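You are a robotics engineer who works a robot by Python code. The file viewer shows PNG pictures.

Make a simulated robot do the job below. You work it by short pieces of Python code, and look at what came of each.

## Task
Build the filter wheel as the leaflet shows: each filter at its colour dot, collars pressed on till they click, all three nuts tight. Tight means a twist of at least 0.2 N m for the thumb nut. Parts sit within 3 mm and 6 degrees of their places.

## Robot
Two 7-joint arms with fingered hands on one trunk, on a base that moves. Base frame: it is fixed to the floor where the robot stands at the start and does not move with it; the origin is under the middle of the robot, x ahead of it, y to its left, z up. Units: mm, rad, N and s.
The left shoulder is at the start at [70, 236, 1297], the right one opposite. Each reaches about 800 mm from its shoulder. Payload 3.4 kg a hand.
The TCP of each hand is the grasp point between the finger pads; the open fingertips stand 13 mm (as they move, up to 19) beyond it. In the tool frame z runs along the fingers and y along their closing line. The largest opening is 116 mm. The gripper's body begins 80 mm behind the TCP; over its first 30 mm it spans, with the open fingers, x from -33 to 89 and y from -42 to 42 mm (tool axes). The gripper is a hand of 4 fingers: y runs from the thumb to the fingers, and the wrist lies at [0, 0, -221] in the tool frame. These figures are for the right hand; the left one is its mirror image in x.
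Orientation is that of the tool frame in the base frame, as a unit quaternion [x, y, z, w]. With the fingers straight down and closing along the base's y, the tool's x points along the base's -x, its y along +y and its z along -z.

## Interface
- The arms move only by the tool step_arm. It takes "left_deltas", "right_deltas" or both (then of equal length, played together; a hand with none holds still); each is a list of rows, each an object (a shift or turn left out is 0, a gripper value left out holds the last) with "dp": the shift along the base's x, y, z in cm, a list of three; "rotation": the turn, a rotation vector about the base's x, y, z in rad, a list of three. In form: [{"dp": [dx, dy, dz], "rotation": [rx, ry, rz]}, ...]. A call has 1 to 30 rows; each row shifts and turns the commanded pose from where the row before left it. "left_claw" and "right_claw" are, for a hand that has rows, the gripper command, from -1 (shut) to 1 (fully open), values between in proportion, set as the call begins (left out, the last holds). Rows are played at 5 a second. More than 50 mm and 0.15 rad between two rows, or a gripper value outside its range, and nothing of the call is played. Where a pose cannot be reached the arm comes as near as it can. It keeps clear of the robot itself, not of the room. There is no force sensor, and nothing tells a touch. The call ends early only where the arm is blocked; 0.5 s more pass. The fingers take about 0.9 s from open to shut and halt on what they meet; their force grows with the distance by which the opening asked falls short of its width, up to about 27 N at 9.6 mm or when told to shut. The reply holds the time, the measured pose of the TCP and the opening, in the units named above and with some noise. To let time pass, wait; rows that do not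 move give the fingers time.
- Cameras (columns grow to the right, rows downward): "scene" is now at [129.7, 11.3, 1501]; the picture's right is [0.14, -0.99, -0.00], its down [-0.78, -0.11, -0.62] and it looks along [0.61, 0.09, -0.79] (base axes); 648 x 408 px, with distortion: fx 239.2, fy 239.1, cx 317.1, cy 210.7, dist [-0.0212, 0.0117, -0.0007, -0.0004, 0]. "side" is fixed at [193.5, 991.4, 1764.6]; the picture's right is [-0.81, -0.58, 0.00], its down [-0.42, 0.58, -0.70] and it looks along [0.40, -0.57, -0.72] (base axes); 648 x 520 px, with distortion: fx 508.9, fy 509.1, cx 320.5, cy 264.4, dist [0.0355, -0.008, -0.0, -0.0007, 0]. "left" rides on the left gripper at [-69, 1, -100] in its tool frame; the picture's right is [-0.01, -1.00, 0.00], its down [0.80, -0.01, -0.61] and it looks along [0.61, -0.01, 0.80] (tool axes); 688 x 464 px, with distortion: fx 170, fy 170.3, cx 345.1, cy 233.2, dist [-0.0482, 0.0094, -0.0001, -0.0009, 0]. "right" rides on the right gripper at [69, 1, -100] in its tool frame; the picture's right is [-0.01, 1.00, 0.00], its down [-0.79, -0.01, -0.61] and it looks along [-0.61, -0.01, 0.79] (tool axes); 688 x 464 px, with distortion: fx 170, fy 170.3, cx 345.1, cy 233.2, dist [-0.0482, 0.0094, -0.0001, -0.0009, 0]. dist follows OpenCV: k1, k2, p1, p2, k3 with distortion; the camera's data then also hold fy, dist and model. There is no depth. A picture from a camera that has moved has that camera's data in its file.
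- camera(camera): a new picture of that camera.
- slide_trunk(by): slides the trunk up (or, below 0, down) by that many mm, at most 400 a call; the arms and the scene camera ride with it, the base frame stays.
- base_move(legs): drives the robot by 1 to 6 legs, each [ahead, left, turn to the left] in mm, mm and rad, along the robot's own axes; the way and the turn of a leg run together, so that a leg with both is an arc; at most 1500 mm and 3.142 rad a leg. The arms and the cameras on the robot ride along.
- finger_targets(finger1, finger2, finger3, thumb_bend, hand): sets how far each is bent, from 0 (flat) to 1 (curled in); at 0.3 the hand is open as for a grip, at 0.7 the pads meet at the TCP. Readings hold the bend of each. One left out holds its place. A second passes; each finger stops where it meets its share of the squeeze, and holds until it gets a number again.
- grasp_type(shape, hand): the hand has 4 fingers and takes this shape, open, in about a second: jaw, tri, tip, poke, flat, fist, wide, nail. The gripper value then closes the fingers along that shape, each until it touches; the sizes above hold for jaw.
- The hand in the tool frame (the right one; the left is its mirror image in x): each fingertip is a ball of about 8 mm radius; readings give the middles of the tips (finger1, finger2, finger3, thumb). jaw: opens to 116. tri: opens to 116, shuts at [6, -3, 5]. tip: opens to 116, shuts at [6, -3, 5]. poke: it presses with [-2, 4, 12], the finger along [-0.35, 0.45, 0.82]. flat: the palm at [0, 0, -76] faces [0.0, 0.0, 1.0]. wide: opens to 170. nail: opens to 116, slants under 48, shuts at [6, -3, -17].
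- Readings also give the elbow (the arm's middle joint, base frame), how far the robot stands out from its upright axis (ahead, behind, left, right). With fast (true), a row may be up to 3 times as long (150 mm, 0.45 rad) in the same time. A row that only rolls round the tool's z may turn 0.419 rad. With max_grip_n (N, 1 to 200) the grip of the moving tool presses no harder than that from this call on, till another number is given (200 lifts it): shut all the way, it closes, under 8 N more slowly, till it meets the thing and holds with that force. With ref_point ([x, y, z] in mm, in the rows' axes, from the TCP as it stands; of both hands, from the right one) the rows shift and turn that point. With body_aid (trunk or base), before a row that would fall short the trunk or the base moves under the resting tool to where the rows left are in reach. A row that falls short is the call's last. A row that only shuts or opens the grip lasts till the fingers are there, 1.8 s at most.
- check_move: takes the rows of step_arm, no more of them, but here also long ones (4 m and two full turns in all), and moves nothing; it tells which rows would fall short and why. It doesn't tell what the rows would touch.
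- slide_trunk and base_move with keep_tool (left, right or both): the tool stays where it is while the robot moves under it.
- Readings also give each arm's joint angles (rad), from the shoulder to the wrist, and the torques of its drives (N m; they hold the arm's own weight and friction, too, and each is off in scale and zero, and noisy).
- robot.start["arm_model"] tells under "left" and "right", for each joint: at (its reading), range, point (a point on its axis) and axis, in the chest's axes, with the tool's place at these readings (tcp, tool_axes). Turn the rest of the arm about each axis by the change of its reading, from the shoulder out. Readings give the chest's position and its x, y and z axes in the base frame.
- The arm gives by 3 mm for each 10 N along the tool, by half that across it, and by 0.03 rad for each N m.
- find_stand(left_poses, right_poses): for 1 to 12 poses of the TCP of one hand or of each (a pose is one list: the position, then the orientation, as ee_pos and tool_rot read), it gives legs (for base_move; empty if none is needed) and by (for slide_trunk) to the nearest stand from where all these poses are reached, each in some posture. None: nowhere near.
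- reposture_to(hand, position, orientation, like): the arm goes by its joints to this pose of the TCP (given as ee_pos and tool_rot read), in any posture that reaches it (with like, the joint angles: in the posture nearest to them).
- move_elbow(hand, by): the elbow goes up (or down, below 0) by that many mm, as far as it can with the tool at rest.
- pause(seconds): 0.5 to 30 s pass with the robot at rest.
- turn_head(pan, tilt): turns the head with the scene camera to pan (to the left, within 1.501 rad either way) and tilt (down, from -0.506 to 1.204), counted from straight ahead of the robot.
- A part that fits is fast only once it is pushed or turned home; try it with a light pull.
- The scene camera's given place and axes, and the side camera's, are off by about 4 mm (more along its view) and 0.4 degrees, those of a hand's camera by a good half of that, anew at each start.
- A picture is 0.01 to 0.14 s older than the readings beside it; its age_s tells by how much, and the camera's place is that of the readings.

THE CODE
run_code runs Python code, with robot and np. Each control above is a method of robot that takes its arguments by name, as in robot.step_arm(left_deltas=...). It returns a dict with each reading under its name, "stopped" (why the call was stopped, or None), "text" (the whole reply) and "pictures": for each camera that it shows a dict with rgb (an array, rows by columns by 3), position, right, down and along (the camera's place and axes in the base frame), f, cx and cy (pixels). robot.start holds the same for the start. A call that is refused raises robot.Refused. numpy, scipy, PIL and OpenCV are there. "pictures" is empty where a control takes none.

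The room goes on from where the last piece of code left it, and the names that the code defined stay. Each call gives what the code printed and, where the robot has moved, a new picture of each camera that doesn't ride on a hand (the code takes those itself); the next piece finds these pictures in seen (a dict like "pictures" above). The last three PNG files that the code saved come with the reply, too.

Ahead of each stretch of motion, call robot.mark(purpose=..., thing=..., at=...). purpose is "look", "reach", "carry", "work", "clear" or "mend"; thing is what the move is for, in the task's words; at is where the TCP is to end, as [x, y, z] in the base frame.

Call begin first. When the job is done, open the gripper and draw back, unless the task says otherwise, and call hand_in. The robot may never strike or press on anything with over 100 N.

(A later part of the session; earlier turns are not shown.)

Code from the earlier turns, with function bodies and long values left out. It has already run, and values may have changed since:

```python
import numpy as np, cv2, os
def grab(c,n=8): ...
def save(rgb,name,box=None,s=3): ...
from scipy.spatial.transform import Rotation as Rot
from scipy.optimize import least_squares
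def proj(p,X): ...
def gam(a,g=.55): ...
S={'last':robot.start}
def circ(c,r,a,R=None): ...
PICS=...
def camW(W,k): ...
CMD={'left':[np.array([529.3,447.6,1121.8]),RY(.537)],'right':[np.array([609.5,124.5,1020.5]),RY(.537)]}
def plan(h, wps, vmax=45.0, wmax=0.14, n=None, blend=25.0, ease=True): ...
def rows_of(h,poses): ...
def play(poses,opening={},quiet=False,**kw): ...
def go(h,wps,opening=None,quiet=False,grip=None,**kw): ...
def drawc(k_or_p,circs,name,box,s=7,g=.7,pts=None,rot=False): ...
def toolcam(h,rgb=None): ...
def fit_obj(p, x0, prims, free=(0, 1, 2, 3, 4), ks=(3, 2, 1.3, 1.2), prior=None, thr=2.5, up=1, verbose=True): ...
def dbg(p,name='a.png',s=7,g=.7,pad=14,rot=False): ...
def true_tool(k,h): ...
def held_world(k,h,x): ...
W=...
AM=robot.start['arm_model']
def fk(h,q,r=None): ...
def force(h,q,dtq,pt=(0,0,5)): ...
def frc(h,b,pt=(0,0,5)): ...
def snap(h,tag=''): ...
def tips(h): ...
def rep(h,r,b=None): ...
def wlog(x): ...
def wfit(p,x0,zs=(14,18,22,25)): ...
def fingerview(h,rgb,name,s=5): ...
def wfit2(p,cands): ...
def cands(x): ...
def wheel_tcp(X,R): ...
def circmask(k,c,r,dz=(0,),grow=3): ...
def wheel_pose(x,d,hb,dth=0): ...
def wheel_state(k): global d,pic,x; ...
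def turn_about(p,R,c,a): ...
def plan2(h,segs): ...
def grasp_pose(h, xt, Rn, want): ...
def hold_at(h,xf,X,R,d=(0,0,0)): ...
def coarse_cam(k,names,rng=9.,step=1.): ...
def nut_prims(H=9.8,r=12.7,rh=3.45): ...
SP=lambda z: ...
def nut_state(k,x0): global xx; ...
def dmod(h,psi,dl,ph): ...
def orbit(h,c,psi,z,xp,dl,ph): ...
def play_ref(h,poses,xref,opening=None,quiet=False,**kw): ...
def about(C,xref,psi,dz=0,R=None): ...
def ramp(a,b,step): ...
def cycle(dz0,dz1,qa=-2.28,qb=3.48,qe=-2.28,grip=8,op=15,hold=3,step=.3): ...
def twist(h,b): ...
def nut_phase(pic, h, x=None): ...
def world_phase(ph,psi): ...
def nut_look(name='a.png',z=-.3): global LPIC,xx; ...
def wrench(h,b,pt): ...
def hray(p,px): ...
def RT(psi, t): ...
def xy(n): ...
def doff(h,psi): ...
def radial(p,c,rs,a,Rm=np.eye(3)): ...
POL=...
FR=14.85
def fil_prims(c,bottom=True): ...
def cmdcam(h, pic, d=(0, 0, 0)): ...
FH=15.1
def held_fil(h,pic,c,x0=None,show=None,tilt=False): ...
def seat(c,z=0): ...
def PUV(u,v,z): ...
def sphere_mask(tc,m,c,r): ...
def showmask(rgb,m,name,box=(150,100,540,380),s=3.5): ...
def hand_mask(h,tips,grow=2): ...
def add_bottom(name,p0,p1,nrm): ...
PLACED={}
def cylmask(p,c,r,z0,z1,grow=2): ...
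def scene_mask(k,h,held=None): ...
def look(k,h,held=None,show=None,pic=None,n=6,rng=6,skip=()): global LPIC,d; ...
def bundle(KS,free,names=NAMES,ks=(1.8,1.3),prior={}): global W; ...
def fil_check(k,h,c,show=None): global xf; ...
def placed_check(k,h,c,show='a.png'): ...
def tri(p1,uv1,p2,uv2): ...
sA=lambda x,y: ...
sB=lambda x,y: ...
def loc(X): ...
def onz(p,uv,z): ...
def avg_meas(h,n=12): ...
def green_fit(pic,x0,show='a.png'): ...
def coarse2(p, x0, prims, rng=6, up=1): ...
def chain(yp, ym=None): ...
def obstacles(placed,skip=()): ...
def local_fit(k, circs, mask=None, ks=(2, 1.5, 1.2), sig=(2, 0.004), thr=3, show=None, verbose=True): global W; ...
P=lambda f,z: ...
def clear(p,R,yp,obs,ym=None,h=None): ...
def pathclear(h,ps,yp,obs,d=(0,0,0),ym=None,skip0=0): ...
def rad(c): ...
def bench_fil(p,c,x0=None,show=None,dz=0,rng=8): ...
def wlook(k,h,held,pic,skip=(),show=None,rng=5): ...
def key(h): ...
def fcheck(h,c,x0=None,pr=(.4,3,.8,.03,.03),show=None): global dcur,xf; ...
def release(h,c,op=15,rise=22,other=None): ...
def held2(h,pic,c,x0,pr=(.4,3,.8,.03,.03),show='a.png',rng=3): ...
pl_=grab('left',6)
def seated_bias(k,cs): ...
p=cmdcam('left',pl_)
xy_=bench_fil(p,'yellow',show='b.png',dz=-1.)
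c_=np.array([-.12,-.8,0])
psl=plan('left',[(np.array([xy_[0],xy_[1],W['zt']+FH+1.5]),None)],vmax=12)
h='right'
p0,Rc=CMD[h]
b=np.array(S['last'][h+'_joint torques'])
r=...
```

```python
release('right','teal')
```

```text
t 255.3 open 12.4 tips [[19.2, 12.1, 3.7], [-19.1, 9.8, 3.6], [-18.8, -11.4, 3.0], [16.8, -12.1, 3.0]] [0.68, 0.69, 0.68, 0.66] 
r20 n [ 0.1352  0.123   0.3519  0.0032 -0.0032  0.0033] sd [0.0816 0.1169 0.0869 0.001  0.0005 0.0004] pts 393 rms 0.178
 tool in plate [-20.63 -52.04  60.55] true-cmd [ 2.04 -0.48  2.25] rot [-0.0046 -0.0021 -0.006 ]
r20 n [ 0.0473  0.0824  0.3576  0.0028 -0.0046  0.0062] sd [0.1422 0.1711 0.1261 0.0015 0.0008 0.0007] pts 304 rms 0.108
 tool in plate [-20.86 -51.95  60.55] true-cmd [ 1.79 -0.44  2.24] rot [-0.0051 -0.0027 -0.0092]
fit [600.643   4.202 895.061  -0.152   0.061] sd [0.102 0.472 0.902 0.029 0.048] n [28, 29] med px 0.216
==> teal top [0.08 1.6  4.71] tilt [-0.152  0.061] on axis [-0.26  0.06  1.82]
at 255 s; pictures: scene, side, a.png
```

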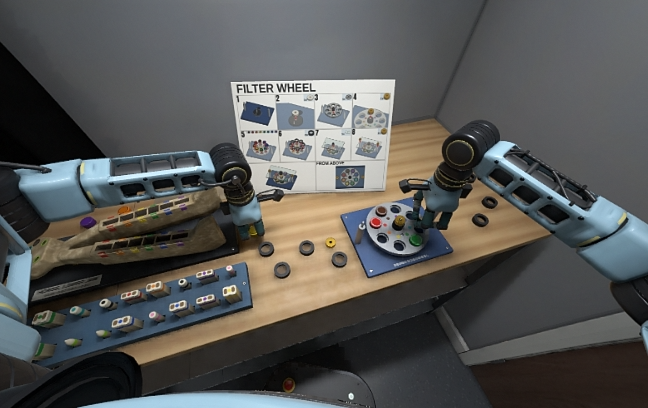

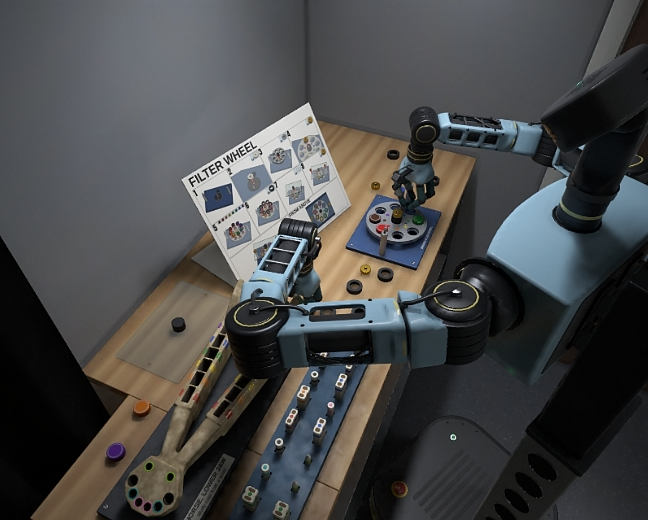

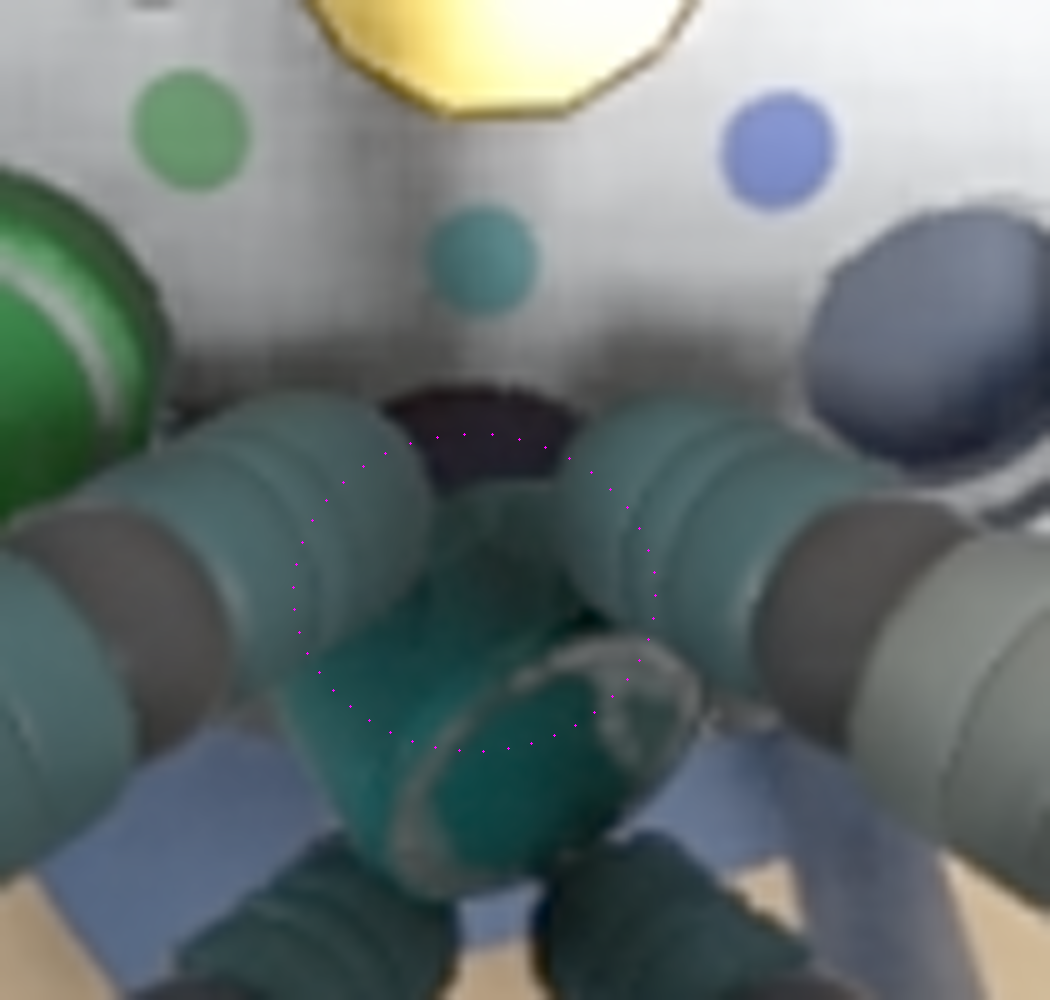

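```python
del PLACED['teal']
pic=grab('right',12);tc=toolcam('right',pic['rgb'])
save(gam(pic['rgb'],.45),'b.png',box=(305,185,385,255),s=15)
# ring points picked by eye in the last picture (10x, origin 295,150)
pts=np.array([(405,830),(410,775),(455,725),(520,675),(600,650),(665,655),(688,695),(665,745),(450,880),(412,865)])/10+[295,150]-.45
def ringres(x):
    R=Rot.from_rotvec([x[3],x[4],0]).as_matrix();q=proj(tc,circ([0,0,0],12.1,np.linspace(0,6.283,400))@R.T+x[:3])
    return np.r_[np.linalg.norm(pts[:,None]-q[None],axis=2).min(1),(x[:3]+5*R[:,2]-[-2,0,3.5])/2]
s=least_squares(ringres,[-4,2,0,.5,.5],diff_step=.02);print(s.x,s.fun.round(2))
P_=fil_prims('teal',False);xt_=fit_obj(tc,s.x,P_,up=-1,ks=(1.3,1.1),prior=(1,1,1,.1,.1),thr=1.5);dbg(tc,'a.png',s=14,g=.45)
X,ax=held_world('r20','right',xt_);print('top',(X-seat('teal')).round(2),'ax',ax.round(3),'tilt',np.arccos(ax[2]),'dir',np.arctan2(ax[1],ax[0]))
print(S['last']['text'][:1500])
```

```text
[-2.73799646  3.81595749  0.90575166  0.52701201  0.31809889] [0.89 0.51 0.19 0.26 0.4  0.28 0.21 0.32 0.09 0.27 0.38 0.67 0.74]
fit [-3.963  4.095  1.559  0.539  0.262] sd [0.267 0.045 0.368 0.006 0.007] n [54, 59] med px 0.227
top [ 5.08 -3.09 30.91] ax [ 0.454 -0.327  0.829] tilt 0.5936175700571719 dir -0.6244052768732368
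clock: 255.3
left_ee_pos: [646.7, 426.3, 867.1]
left_tool_rot: [0.637, 0.771, 0.0, -0.001]
left_opening: 1.6
left_shape: jaw
left_bend: [0.7, 0.7, 0.7, 0.72]
left_fingertips: [[-19.2, 7.5, 4.3], [19.8, 8.6, 3.1], [19.5, -8.6, 4.0], [-19.0, -5.2, 4.6]]
left_joint angles: [1.403, 0.972, -1.705, 1.887, -1.752, 1.342, -1.763]
left_joint torques: [11.4, 0.56, 5.34, 0.81, 0.01, -0.06, 0.03]
left_elbow: [507.6, 688.7, 1165.3]
right_ee_pos: [600.0, 2.9, 921.8]
right_tool_rot: [0.764, 0.645, -0.001, 0.003]
right_opening: 12.4
right_shape: jaw
right_bend: [0.68, 0.69, 0.68, 0.66]
right_fingertips: [[19.2, 12.1, 3.7], [-19.1, 9.8, 3.6], [-18.8, -11.4, 3.0], [16.8, -12.1, 3.0]]
right_joint angles: [1.147, 0.742, -1.175, 1.66, 1.262, -1.693, 0.757]
right_joint torques: [11.19, 0.78, 6.4, 0.92, 0.12, 0.03, -0.12]
right_elbow: [329.8, -135.0, 1116.6]
right joints allow a turn about the tool's z of: [2.443, -3.665]
trunk travel left (down, up): [-704.0, 236.0]
robot x, y, heading: [159.9, 316.0, -0.246]
stands out: [555.0, 263.0, 514.0, 475.0]
chest position: [166.7, 316.4, 1195.8]
chest axes: [[0.9698, -0.244, -0.0031], [0.244, 0.9698, -0.0001], [0.003, -0.0006, 1.0]]
head pan, tilt: [0.145, 0.906]
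at 255 s; pictures: b.png, a.png
```

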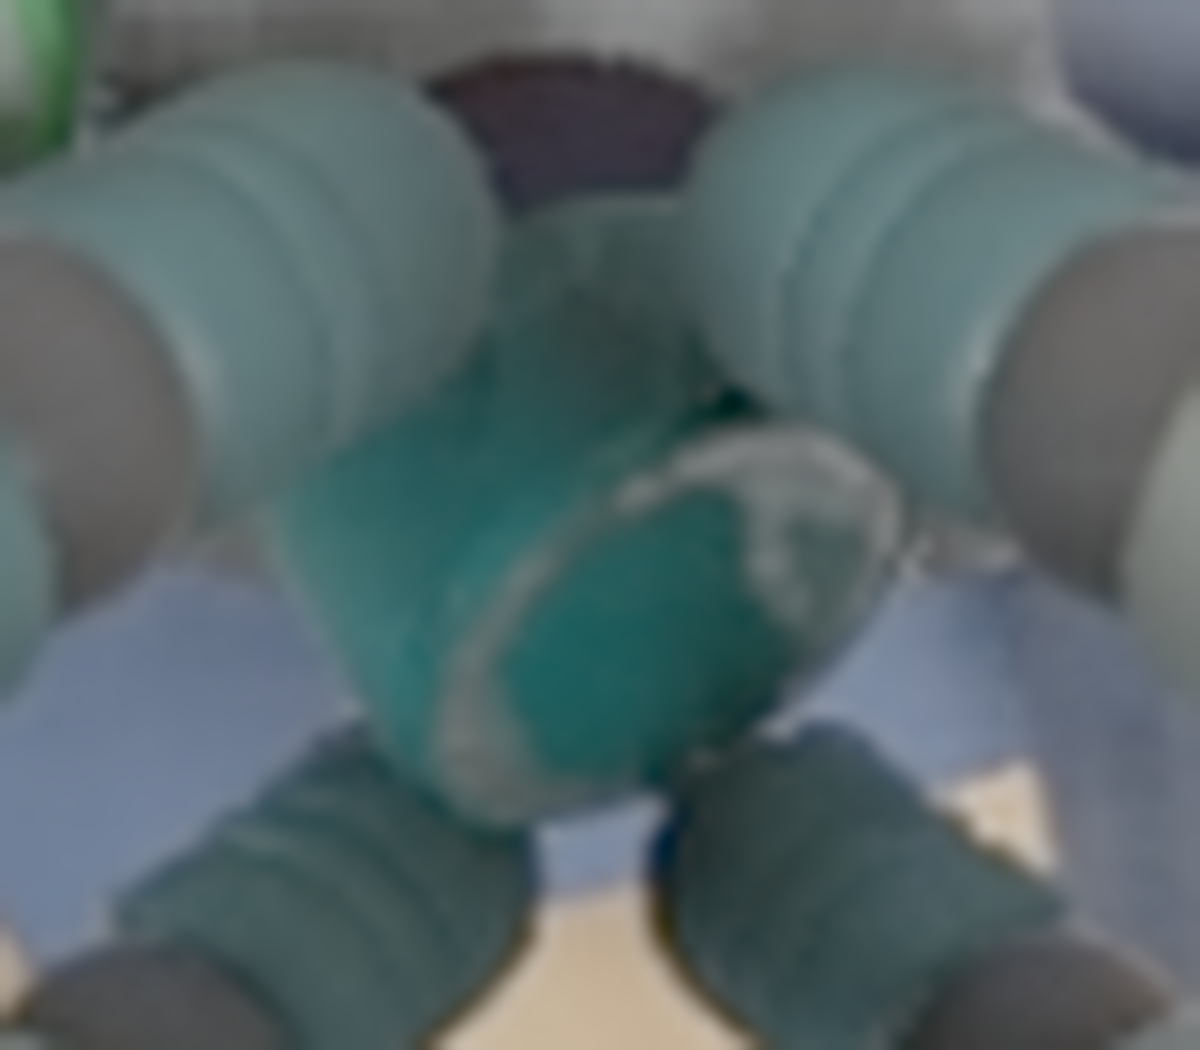

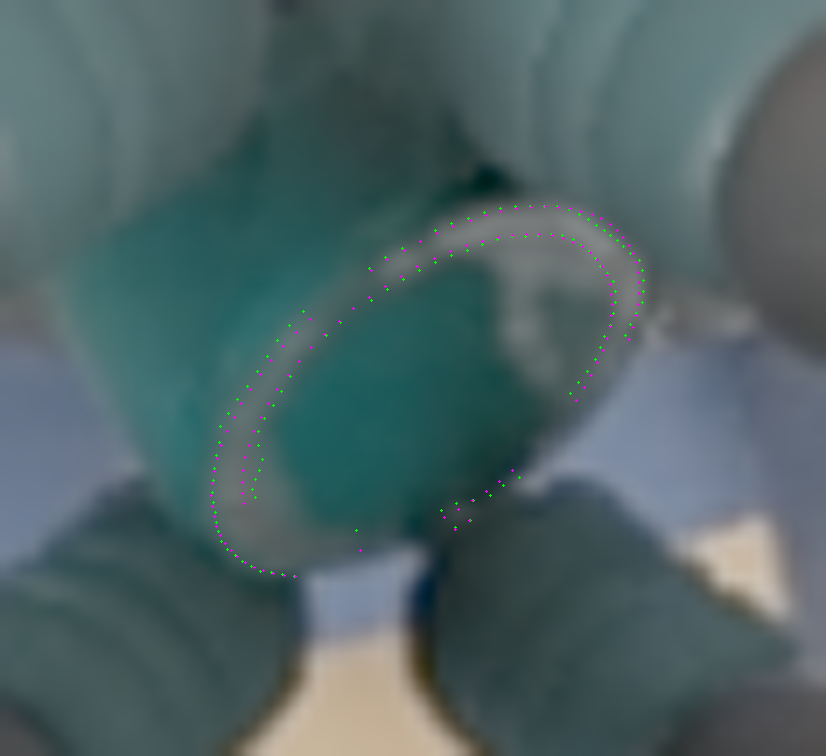

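```python
h='right';p0,Rc=CMD[h];dR=np.array([1.8,-.45,2.2])
def teal_pose(dyaw,tilt,rcorner=14.0,depth=1.2):
    Q=Rot.from_rotvec([0,0,dyaw]);a=Q.apply(ax);dv=np.array([a[0],a[1],0]);dv/=np.linalg.norm(dv)
    Q=Rot.from_rotvec(np.cross([0,0,1],dv)*-tilt)*Q;a=Q.apply(ax);e=dv*a[2]-np.array([0,0,1])*np.hypot(a[0],a[1])
    top_rel=Q.apply(X-(p0+dR));corner_rel=top_rel-FH*a+FR*e
    return seat('teal',-depth)+rcorner*dv-corner_rel-dR,Q*Rc,dv
for dy,tl in((0,0),(.15,0),(0,.12),(.1,.12),(0,.2),(.1,.2)):
    q,R_,dv=teal_pose(dy,tl);print(dy,tl,(q-p0).round(1),clear(q+dR,R_,12,obstacles(PLACED),h=h),clear(q+dR,R_,19,obstacles(PLACED),h=h),'thumb z',(q+dR+R_.apply([19,-19,4.5])-seat('teal'))[2].round(1))
```

```text
0 0 [  3.1  -2.8 -11.3] (3.1, 'postR') (3.3, 'postR') thumb z 17.1
0.15 0 [  3.6  -2.  -11.3] (8.6, 'green') (3.4, 'green') thumb z 17.1
0 0.12 [  1.   -1.3 -12.4] (6.0, 'green') (0.8, 'green') thumb z 13.0
0.1 0.12 [  1.1  -1.  -12.4] (4.8, 'green') (-0.3, 'green') thumb z 13.0
0 0.2 [ -0.4  -0.3 -13.3] (2.8, 'green') (-2.0, 'green') thumb z 10.1
0.1 0.2 [ -0.4  -0.1 -13.3] (1.8, 'green') (-3.3, 'green') thumb z 10.1
at 255 s; pictures: none, as the robot has not moved
```

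```python
q,R_,dv=teal_pose(.05,.07)
robot.mark(purpose='mend',thing='teal filter',at=q.tolist())
go(h,[(q+[0,0,5],R_),(q,R_)],vmax=4,wmax=.04,blend=2,quiet=True);rep(h,S['last'])
pic=grab(h,6);save(gam(pic['rgb'],.45),'a.png',box=(305,175,385,255),s=12)
r=play({h:[CMD[h]]*3},{h:24},True);rep(h,r)
pic=grab(h,10);save(gam(pic['rgb'],.45),'b.png',box=(305,175,385,255),s=12)
```

```text
t 256.9 open 15.7 tips [[19.3, 15.0, 4.4], [-18.4, 14.9, 4.4], [-19.1, -14.6, 3.8], [17.9, -15.4, 4.1]] [0.65, 0.65, 0.65, 0.65] 
t 257.8 open 24.8 tips [[18.7, 19.3, 5.4], [-18.8, 20.2, 4.0], [-19.1, -20.6, 4.0], [18.5, -20.4, 3.8]] [0.62, 0.62, 0.62, 0.61]
at 258 s; pictures: scene, side, a.png, b.png
```

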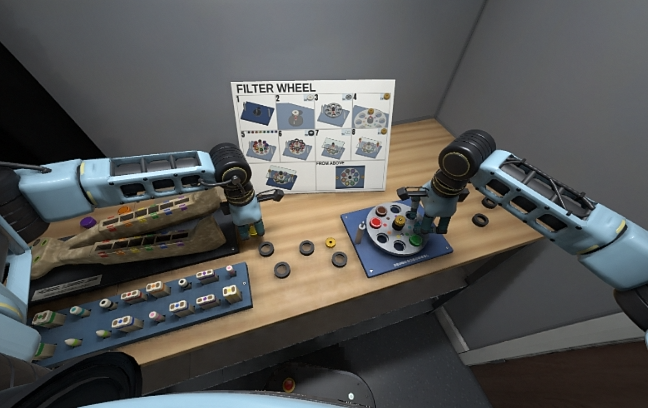

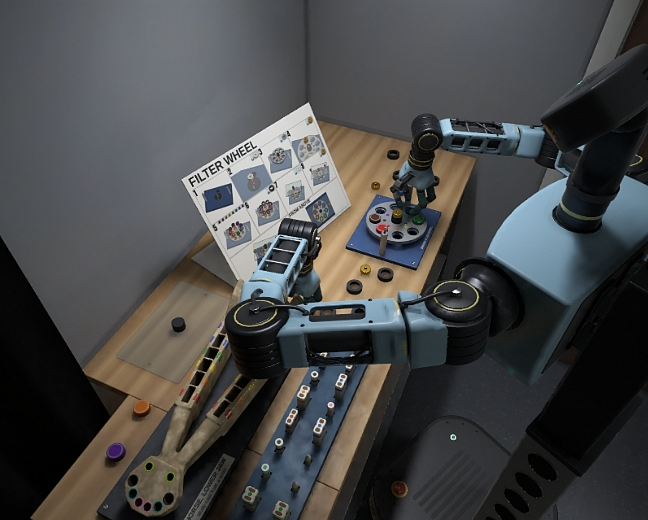

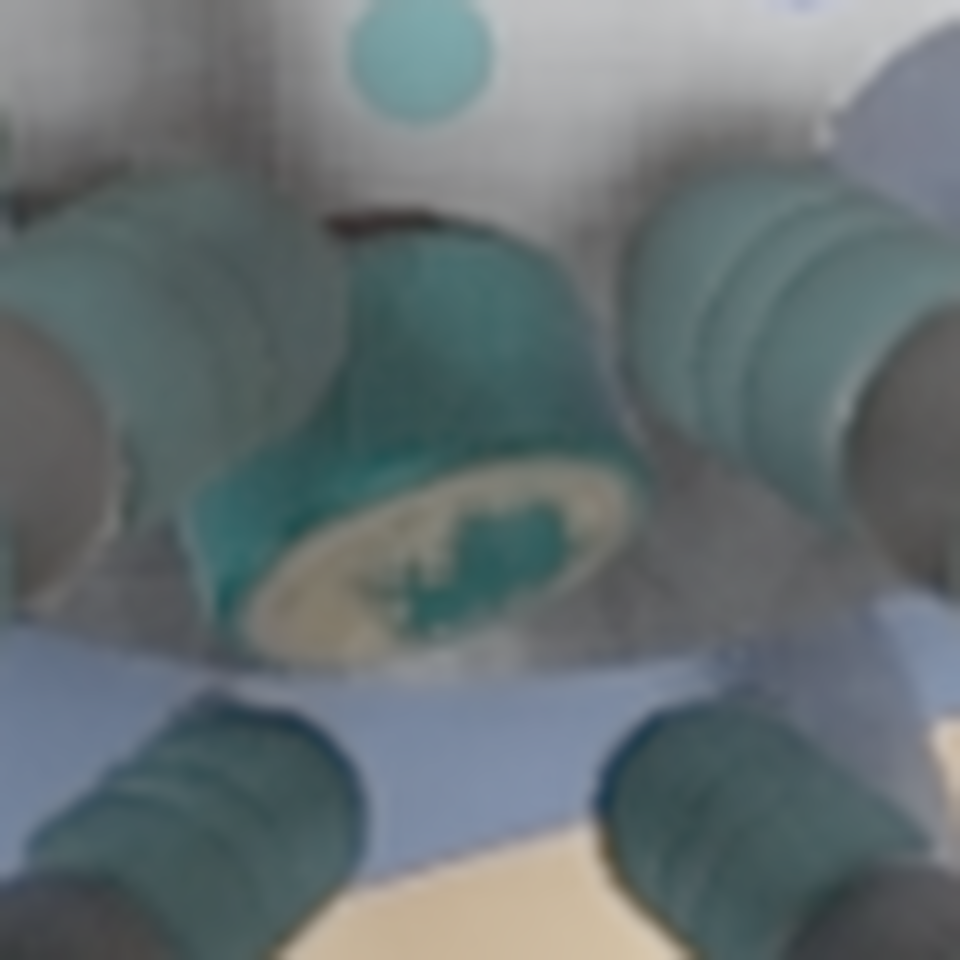

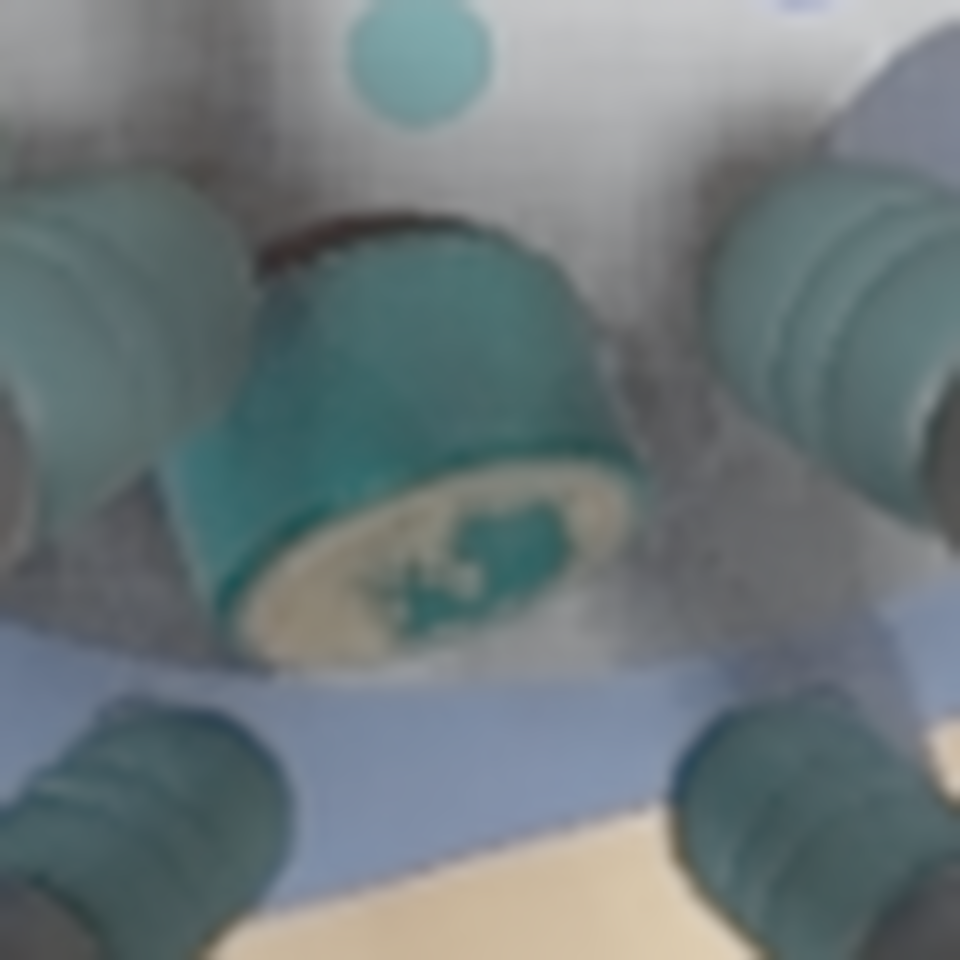

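```python
k=key(h);dR=wlook(k,h,([0,0,10,.3,.5],19,15),pic,('teal',));p=camW(W,k)
pts=np.array([(245,620),(300,560),(380,500),(460,470),(550,462),(620,480),(625,525),(560,585),(470,635),(380,662),(290,665)])/12+[305,175]-.46
def ringres(x):
    R=Rot.from_rotvec([x[3],x[4],0]).as_matrix();q=proj(p,circ([0,0,0],12.9,np.linspace(0,6.283,1500))@R.T+x[:3]+seat('teal'))
    return np.r_[np.linalg.norm(pts[:,None]-q[None],axis=2).min(1),(x[2]-11)/3]
s=least_squares(ringres,[3,-6,11,.55,.3],diff_step=.02);print(s.x,s.fun.round(2))
x0=s.x.copy();x0[:3]+=seat('teal')
P_=[(0,13,None,(-1,0,0)),(-FH,FR,lambda cs,i,o:cs>.6,None)]
xt_=fit_obj(p,x0,P_[:1],ks=(1.3,1.1),prior=(1,1,1,.1,.1),thr=1.5)
ax=Rot.from_rotvec([xt_[3],xt_[4],0]).apply([0,0,1]);X=xt_[:3];dv=np.array([ax[0],ax[1],0]);dv/=np.linalg.norm(dv);e=dv*ax[2]-np.array([0,0,1])*np.hypot(ax[0],ax[1])
print('top',(X-seat('teal')).round(2),'tilt',np.arccos(ax[2]),'dir',np.arctan2(ax[1],ax[0]),'corner',(X-FH*ax+FR*e-seat('teal')).round(1),'high bottom',(X-FH*ax-FR*e-seat('teal')).round(1),'high top',(X-FR*e-seat('teal')).round(1))
Rm=Rot.from_rotvec([xt_[3],xt_[4],0]).as_matrix();a_=np.linspace(0,6.283,50)
drawc(k,[(seat('teal'),15.15)],'a.png',(305,175,385,255),s=13,g=.45,pts=np.r_[proj(p,circ([0,0,0],13,a_)@Rm.T+X),proj(p,circ([0,0,-FH],FR,a_)@Rm.T+X)])
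pc=grab('scene',10);q=proj(pc,seat('teal')).astype(int);save(gam(pc['rgb'],.6),'b.png',box=(q[0]-30,q[1]-25,q[0]+30,q[1]+20),s=16)
pc=grab('side',10);q=proj(pc,seat('teal')).astype(int);save(gam(pc['rgb'],.6),'c.png',box=(q[0]-30,q[1]-25,q[0]+30,q[1]+20),s=16)
```

```text
r21 n [-0.0575  1.0403  0.1021  0.0026 -0.0038  0.0026] sd [0.0694 0.0835 0.0519 0.0007 0.0005 0.0004] pts 391 rms 0.182
 tool in plate [-18.77 -53.79  49.2 ] true-cmd [ 2.23 -0.13  2.78] rot [-0.0008 -0.0017 -0.0016]
r21 n [-0.1499  1.208   0.2812  0.0044 -0.0049  0.0051] sd [0.1065 0.1448 0.0999 0.0014 0.0007 0.0006] pts 300 rms 0.103
 tool in plate [-18.99 -53.79  49.02] true-cmd [ 2.02 -0.17  2.6 ] rot [ 0.0011 -0.0027 -0.0041]
[ 1.90804473 -4.84800382 11.26325904  0.54467109  0.24283305] [0.27 0.54 0.25 0.29 0.21 0.01 0.27 0.17 0.03 0.03 0.02 0.09]
fit [602.347  -2.597 901.006   0.562   0.208] sd [0.074 0.341 0.475 0.008 0.006] n [66] med px 0.11
top [ 1.78 -5.2  10.66] tilt 0.5995535837237024 dir -1.217338637118395 corner [  3.1  -8.7 -10.2] high bottom [-5.4 14.3  6.6] high top [-2.5  6.3 19. ]
at 258 s; pictures: a.png, b.png, c.png
```

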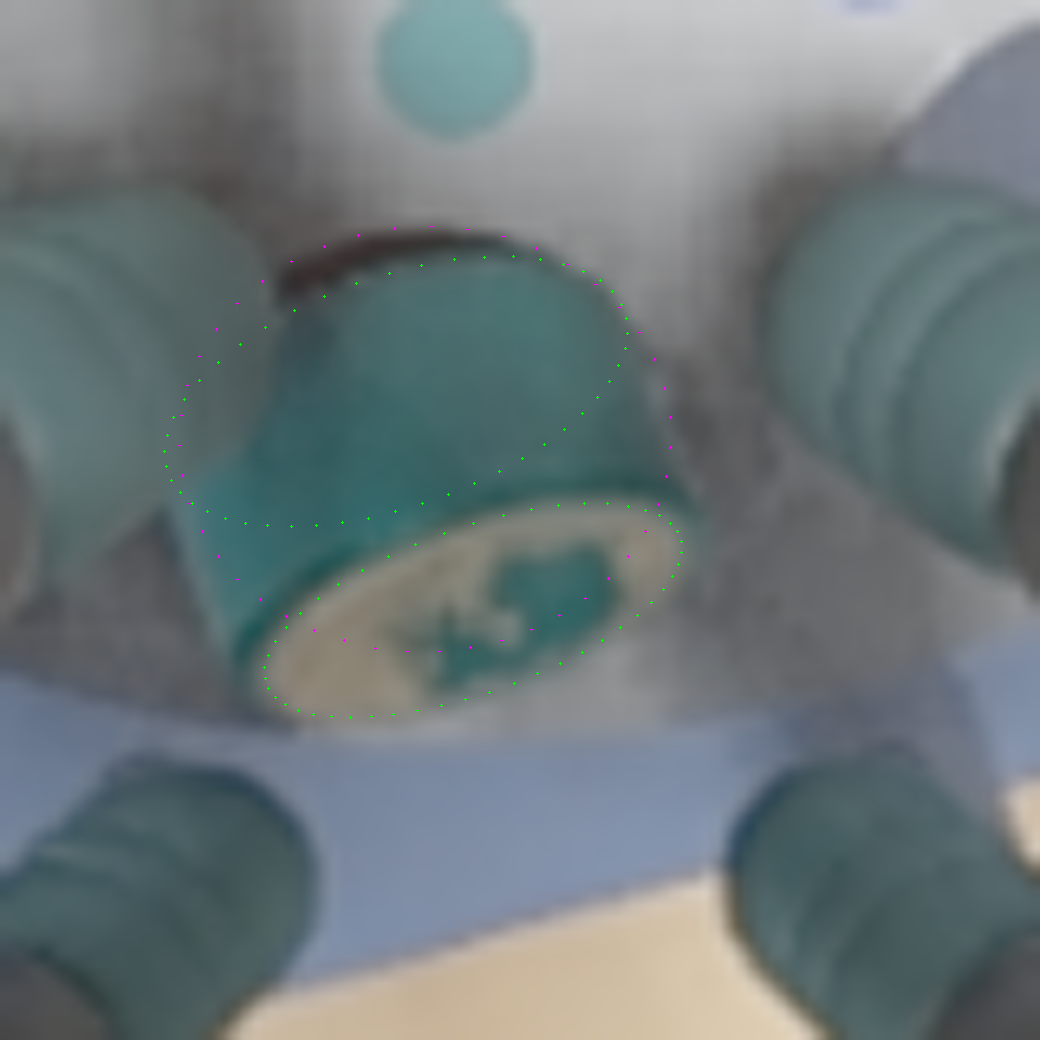

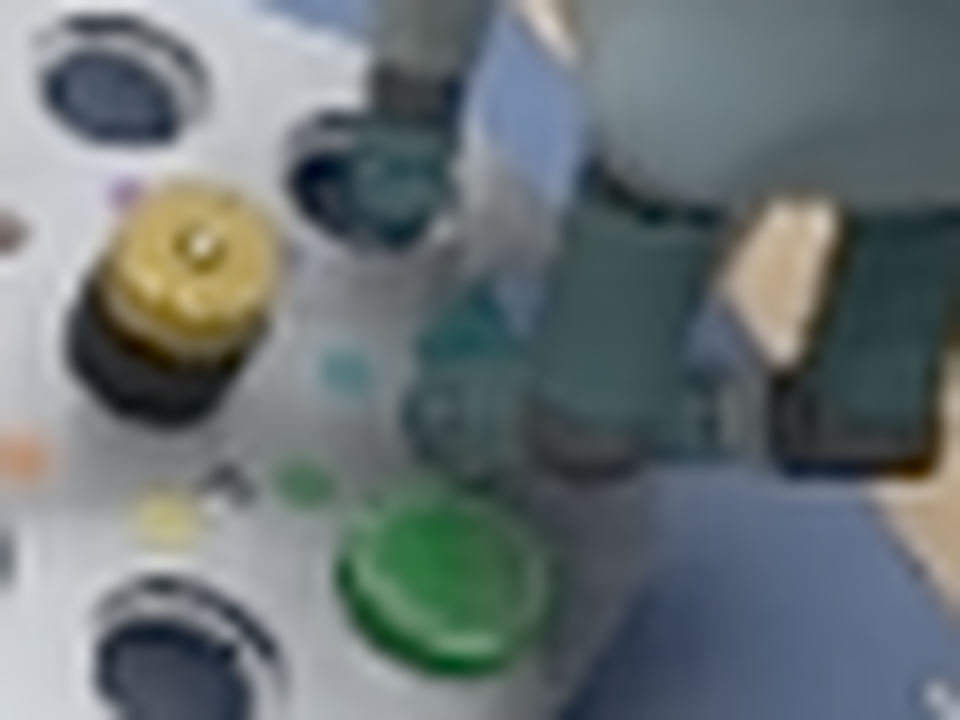

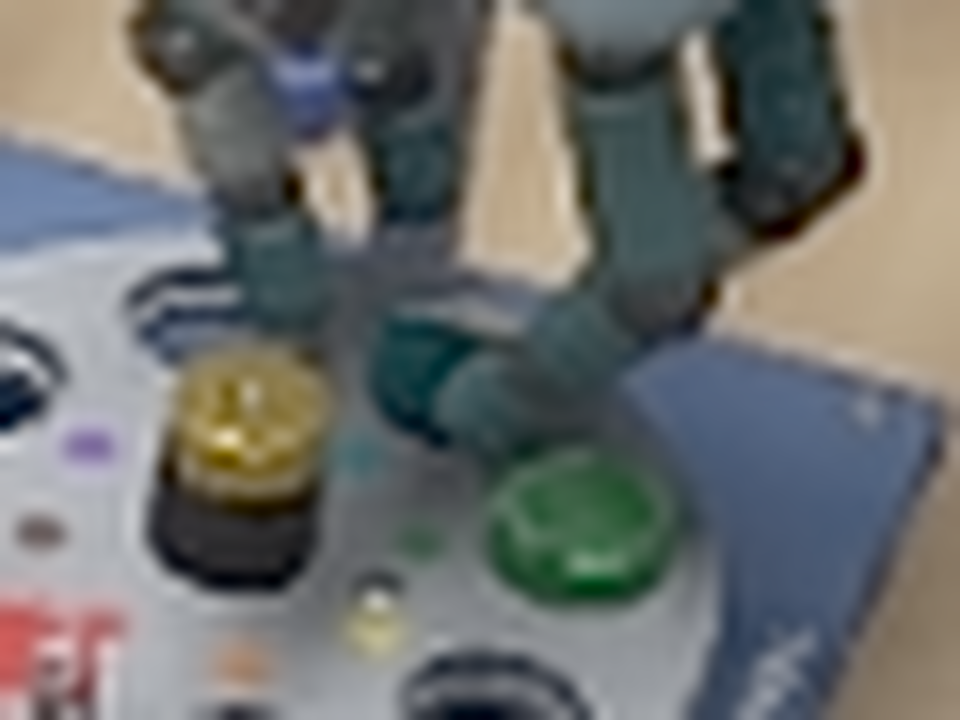

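```python
h='right';p0,Rc=CMD[h];dR=np.array([2.,-.2,2.4])
path=[(1.5,30),(.8,25.5),(-.6,23.6),(-2.1,22.4),(-3.2,21.2),(-4.2,19.8),(-5.4,18),(-6.4,16.2)]
for ps_,tl in((-1.22,.3),(-1.22,.45),(-1.35,.45),(-1.35,.3)):
    R_=RT(ps_,tl);Pq=lambda f,z:seat('teal',z)+f*dv-R_.apply([18.8,0,4.5])-dR
    print(ps_,tl,[clear(Pq(*q)+dR,R_,8.5,obstacles(PLACED),h=h) for q in path[::2]+path[-1:]])
R_=RT(-1.25,.42);Pq=lambda f,z:seat('teal',z)+f*dv-R_.apply([18.8,0,4.5])-dR
wp=[(p0+[0,0,14],Rc),(Pq(0,34),R_)];ps=plan(h,wp,vmax=12,wmax=.13,blend=5);print(pathclear(h,ps,20,obstacles(PLACED),dR))
print(robot.check_move(right_deltas=rows_of(h,ps+[(Pq(*q),R_) for q in path]))['text'][:300]);print(AM['right']['range'])
```

```text
-1.22 0.3 [(4.0, 'postR'), (6.0, 'postR'), (8.5, 'postR'), (10.7, 'postR'), (10.4, 'green')]
-1.22 0.45 [(6.2, 'postR'), (8.0, 'postR'), (10.6, 'postR'), (10.3, 'nut'), (8.4, 'nut')]
-1.35 0.45 [(7.1, 'postR'), (8.5, 'postR'), (11.0, 'postR'), (10.5, 'green'), (8.6, 'green')]
-1.35 0.3 [(4.2, 'postR'), (5.8, 'postR'), (8.4, 'postR'), (10.5, 'postR'), (9.3, 'green')]
[(2.4, 'green'), (7.0, 'green'), (8.4, 'postR'), (8.3, 'postR'), (7.3, 'postR'), (6.8, 'postR'), (6.8, 'postR'), (7.0, 'postR')]
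every row is in reach
right fingertips at the last pose, as now bent (base frame): [[615.0, 15.0, 904.0], [626.0, -17.0, 921.0], [588.0, -30.0, 920.0], [577.0, 2.0, 905.0]]
[[-1.15192, 2.96706], [-0.40143, 2.56563], [-2.56563, 2.56563], [0.03491, 2.51327], [-2.86234, 2.86234], [-2.00713, 2.00713], [-3.00197, 3.00197]]
at 258 s; pictures: scene, side
```

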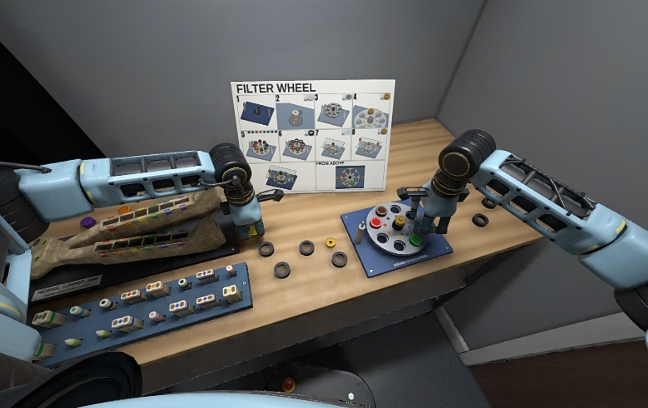

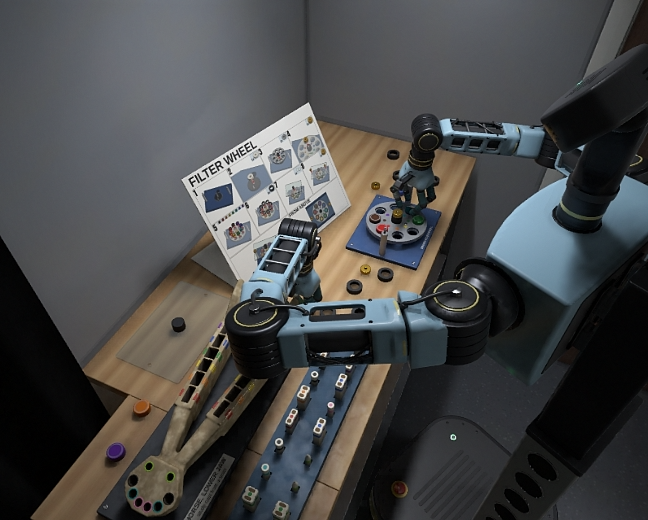

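```python
R_=RT(-1.27,.45);Pq=lambda f,z:seat('teal',z)+f*dv-R_.apply([18.8,0,4.5])-dR
ps=plan2(h,[([(p0+[0,0,10],Rc)],dict(vmax=10,ease=False)),([(p0+[0,0,16],Rc),(Pq(0,33),R_)],dict(vmax=12,wmax=.13,blend=5))])
robot.mark(purpose='mend',thing='teal filter',at=Pq(*path[-1]).tolist())
r=play({h:ps},{h:0},max_grip_n=5)
pic=grab(h,8);k=key(h);dR=wlook(k,h,None,pic,('teal',));save(gam(pic['rgb'],.45),'a.png',box=(295,135,395,235),s=11)
t_,Rt_=true_tool(k,h);print('tips',[(t_+Rt_.apply(q)-seat('teal')).round(1) for q in r['right_fingertips']])
```

```text
right t 260.1 pos [602.  -11.8 934.7] err [-1.  -0.3  1.5] rerr [-0.002  0.001  0.002] yaw -1.268 open 0.2 
  q [1.258, 0.677, -1.391, 1.806, 0.935, -1.834, 0.494] tq [10.9, -0.12, 5.75, 0.5, -0.37, -0.05, -0.17] 
  elbow [349.6, -127.6, 1132.0] tips [[18.8, 6.7, 5.3], [-19.5, 6.4, 4.6], [-19.5, -5.9, 4.3], [17.8, -5.0, 5.5]] [0.71, 0.71, 0.71, 0.7]
r22 n [ 0.2593 -1.6719  1.3617  0.0014 -0.0036  0.0067] sd [0.0674 0.0713 0.045  0.0006 0.0004 0.0005] pts 373 rms 0.198
 tool in plate [-21.83 -65.79  72.85] true-cmd [1.44 0.03 2.42] rot [ 0.0009 -0.0038 -0.0028]
r22 n [ 0.5431 -1.8099  1.1247 -0.0008 -0.0063  0.0059] sd [0.105  0.0978 0.0773 0.001  0.0007 0.0007] pts 278 rms 0.137
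 tool in plate [-21.9  -65.65  73.07] true-cmd [1.35 0.16 2.63] rot [-0.0017 -0.0025 -0.0049]
tips [array([ 6. ,  2. , 32.5]), array([ 15.6, -30.8,  49.9]), array([  3.8, -34.2,  50.1]), array([-4.9, -2.4, 32.7])]
at 260 s; pictures: scene, side, a.png
```

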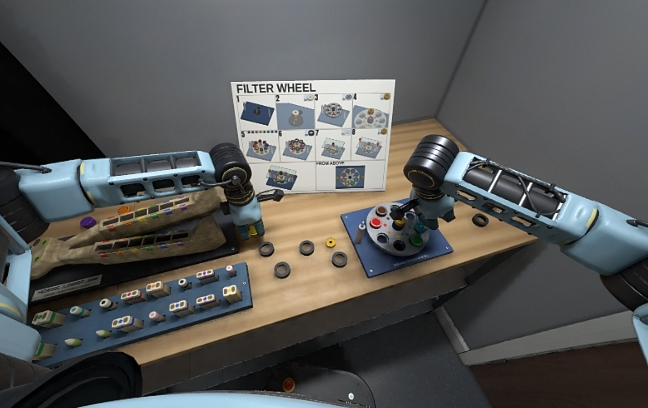

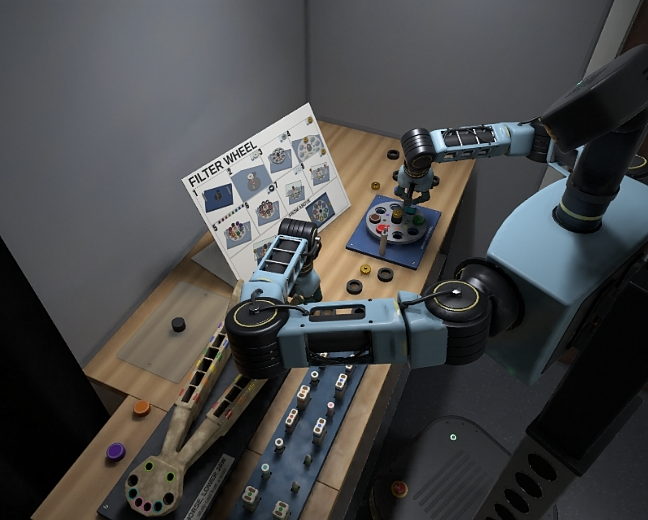

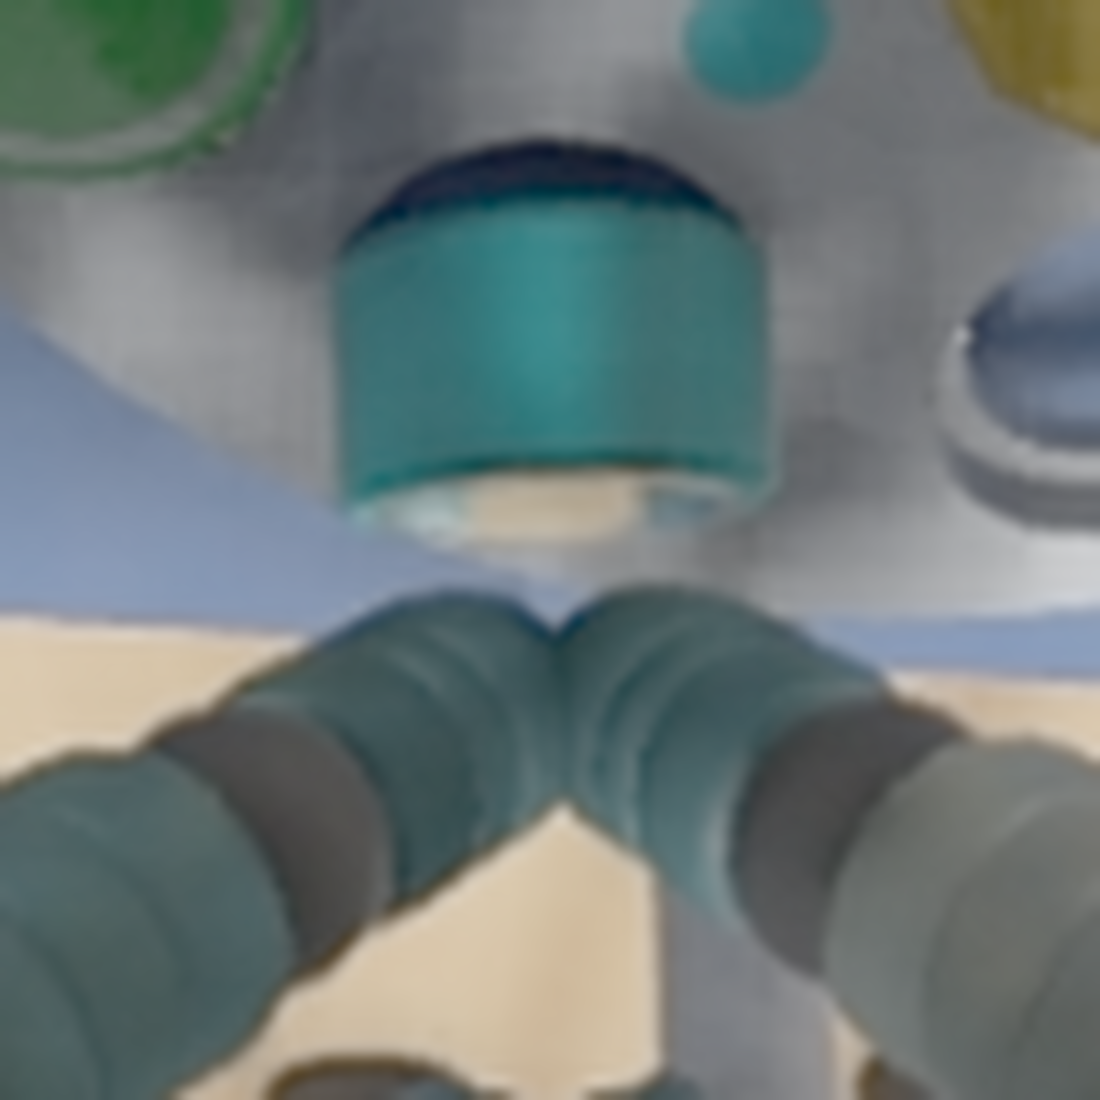

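```python
p=camW(W,k);p1=camW(W,'r21')
P2=[(-FH,FR,lambda cs,i,o:cs>.5,(-1,-1,-1)),(-1.3,FR,lambda cs,i,o:cs>.5,None)]
Rm=Rot.from_rotvec([xt_[3],xt_[4],0]).as_matrix()
drawc(k,[(seat('teal'),15.15)],'b.png',(305,135,385,205),s=13,g=.45,pts=np.r_[proj(p,circ([0,0,0],13,a_)@Rm.T+X),proj(p,circ([0,0,-FH],FR,a_)@Rm.T+X)])
b=np.array(S['last'][h+'_joint torques'])
r=play({h:[(Pq(*q),R_) for q in path[:6]]},quiet=True);rep(h,r,b)
pic=grab(h,8);save(gam(pic['rgb'],.45),'a.png',box=(295,135,395,235),s=11)
```

```text
t 261.5 open 0.2 tips [[18.8, 6.7, 5.3], [-19.5, 6.4, 4.6], [-19.5, -5.9, 4.3], [17.8, -5.0, 5.5]] [0.71, 0.71, 0.71, 0.7] [-10.4   1.1  -7.2]
at 262 s; pictures: scene, side, b.png, a.png
```

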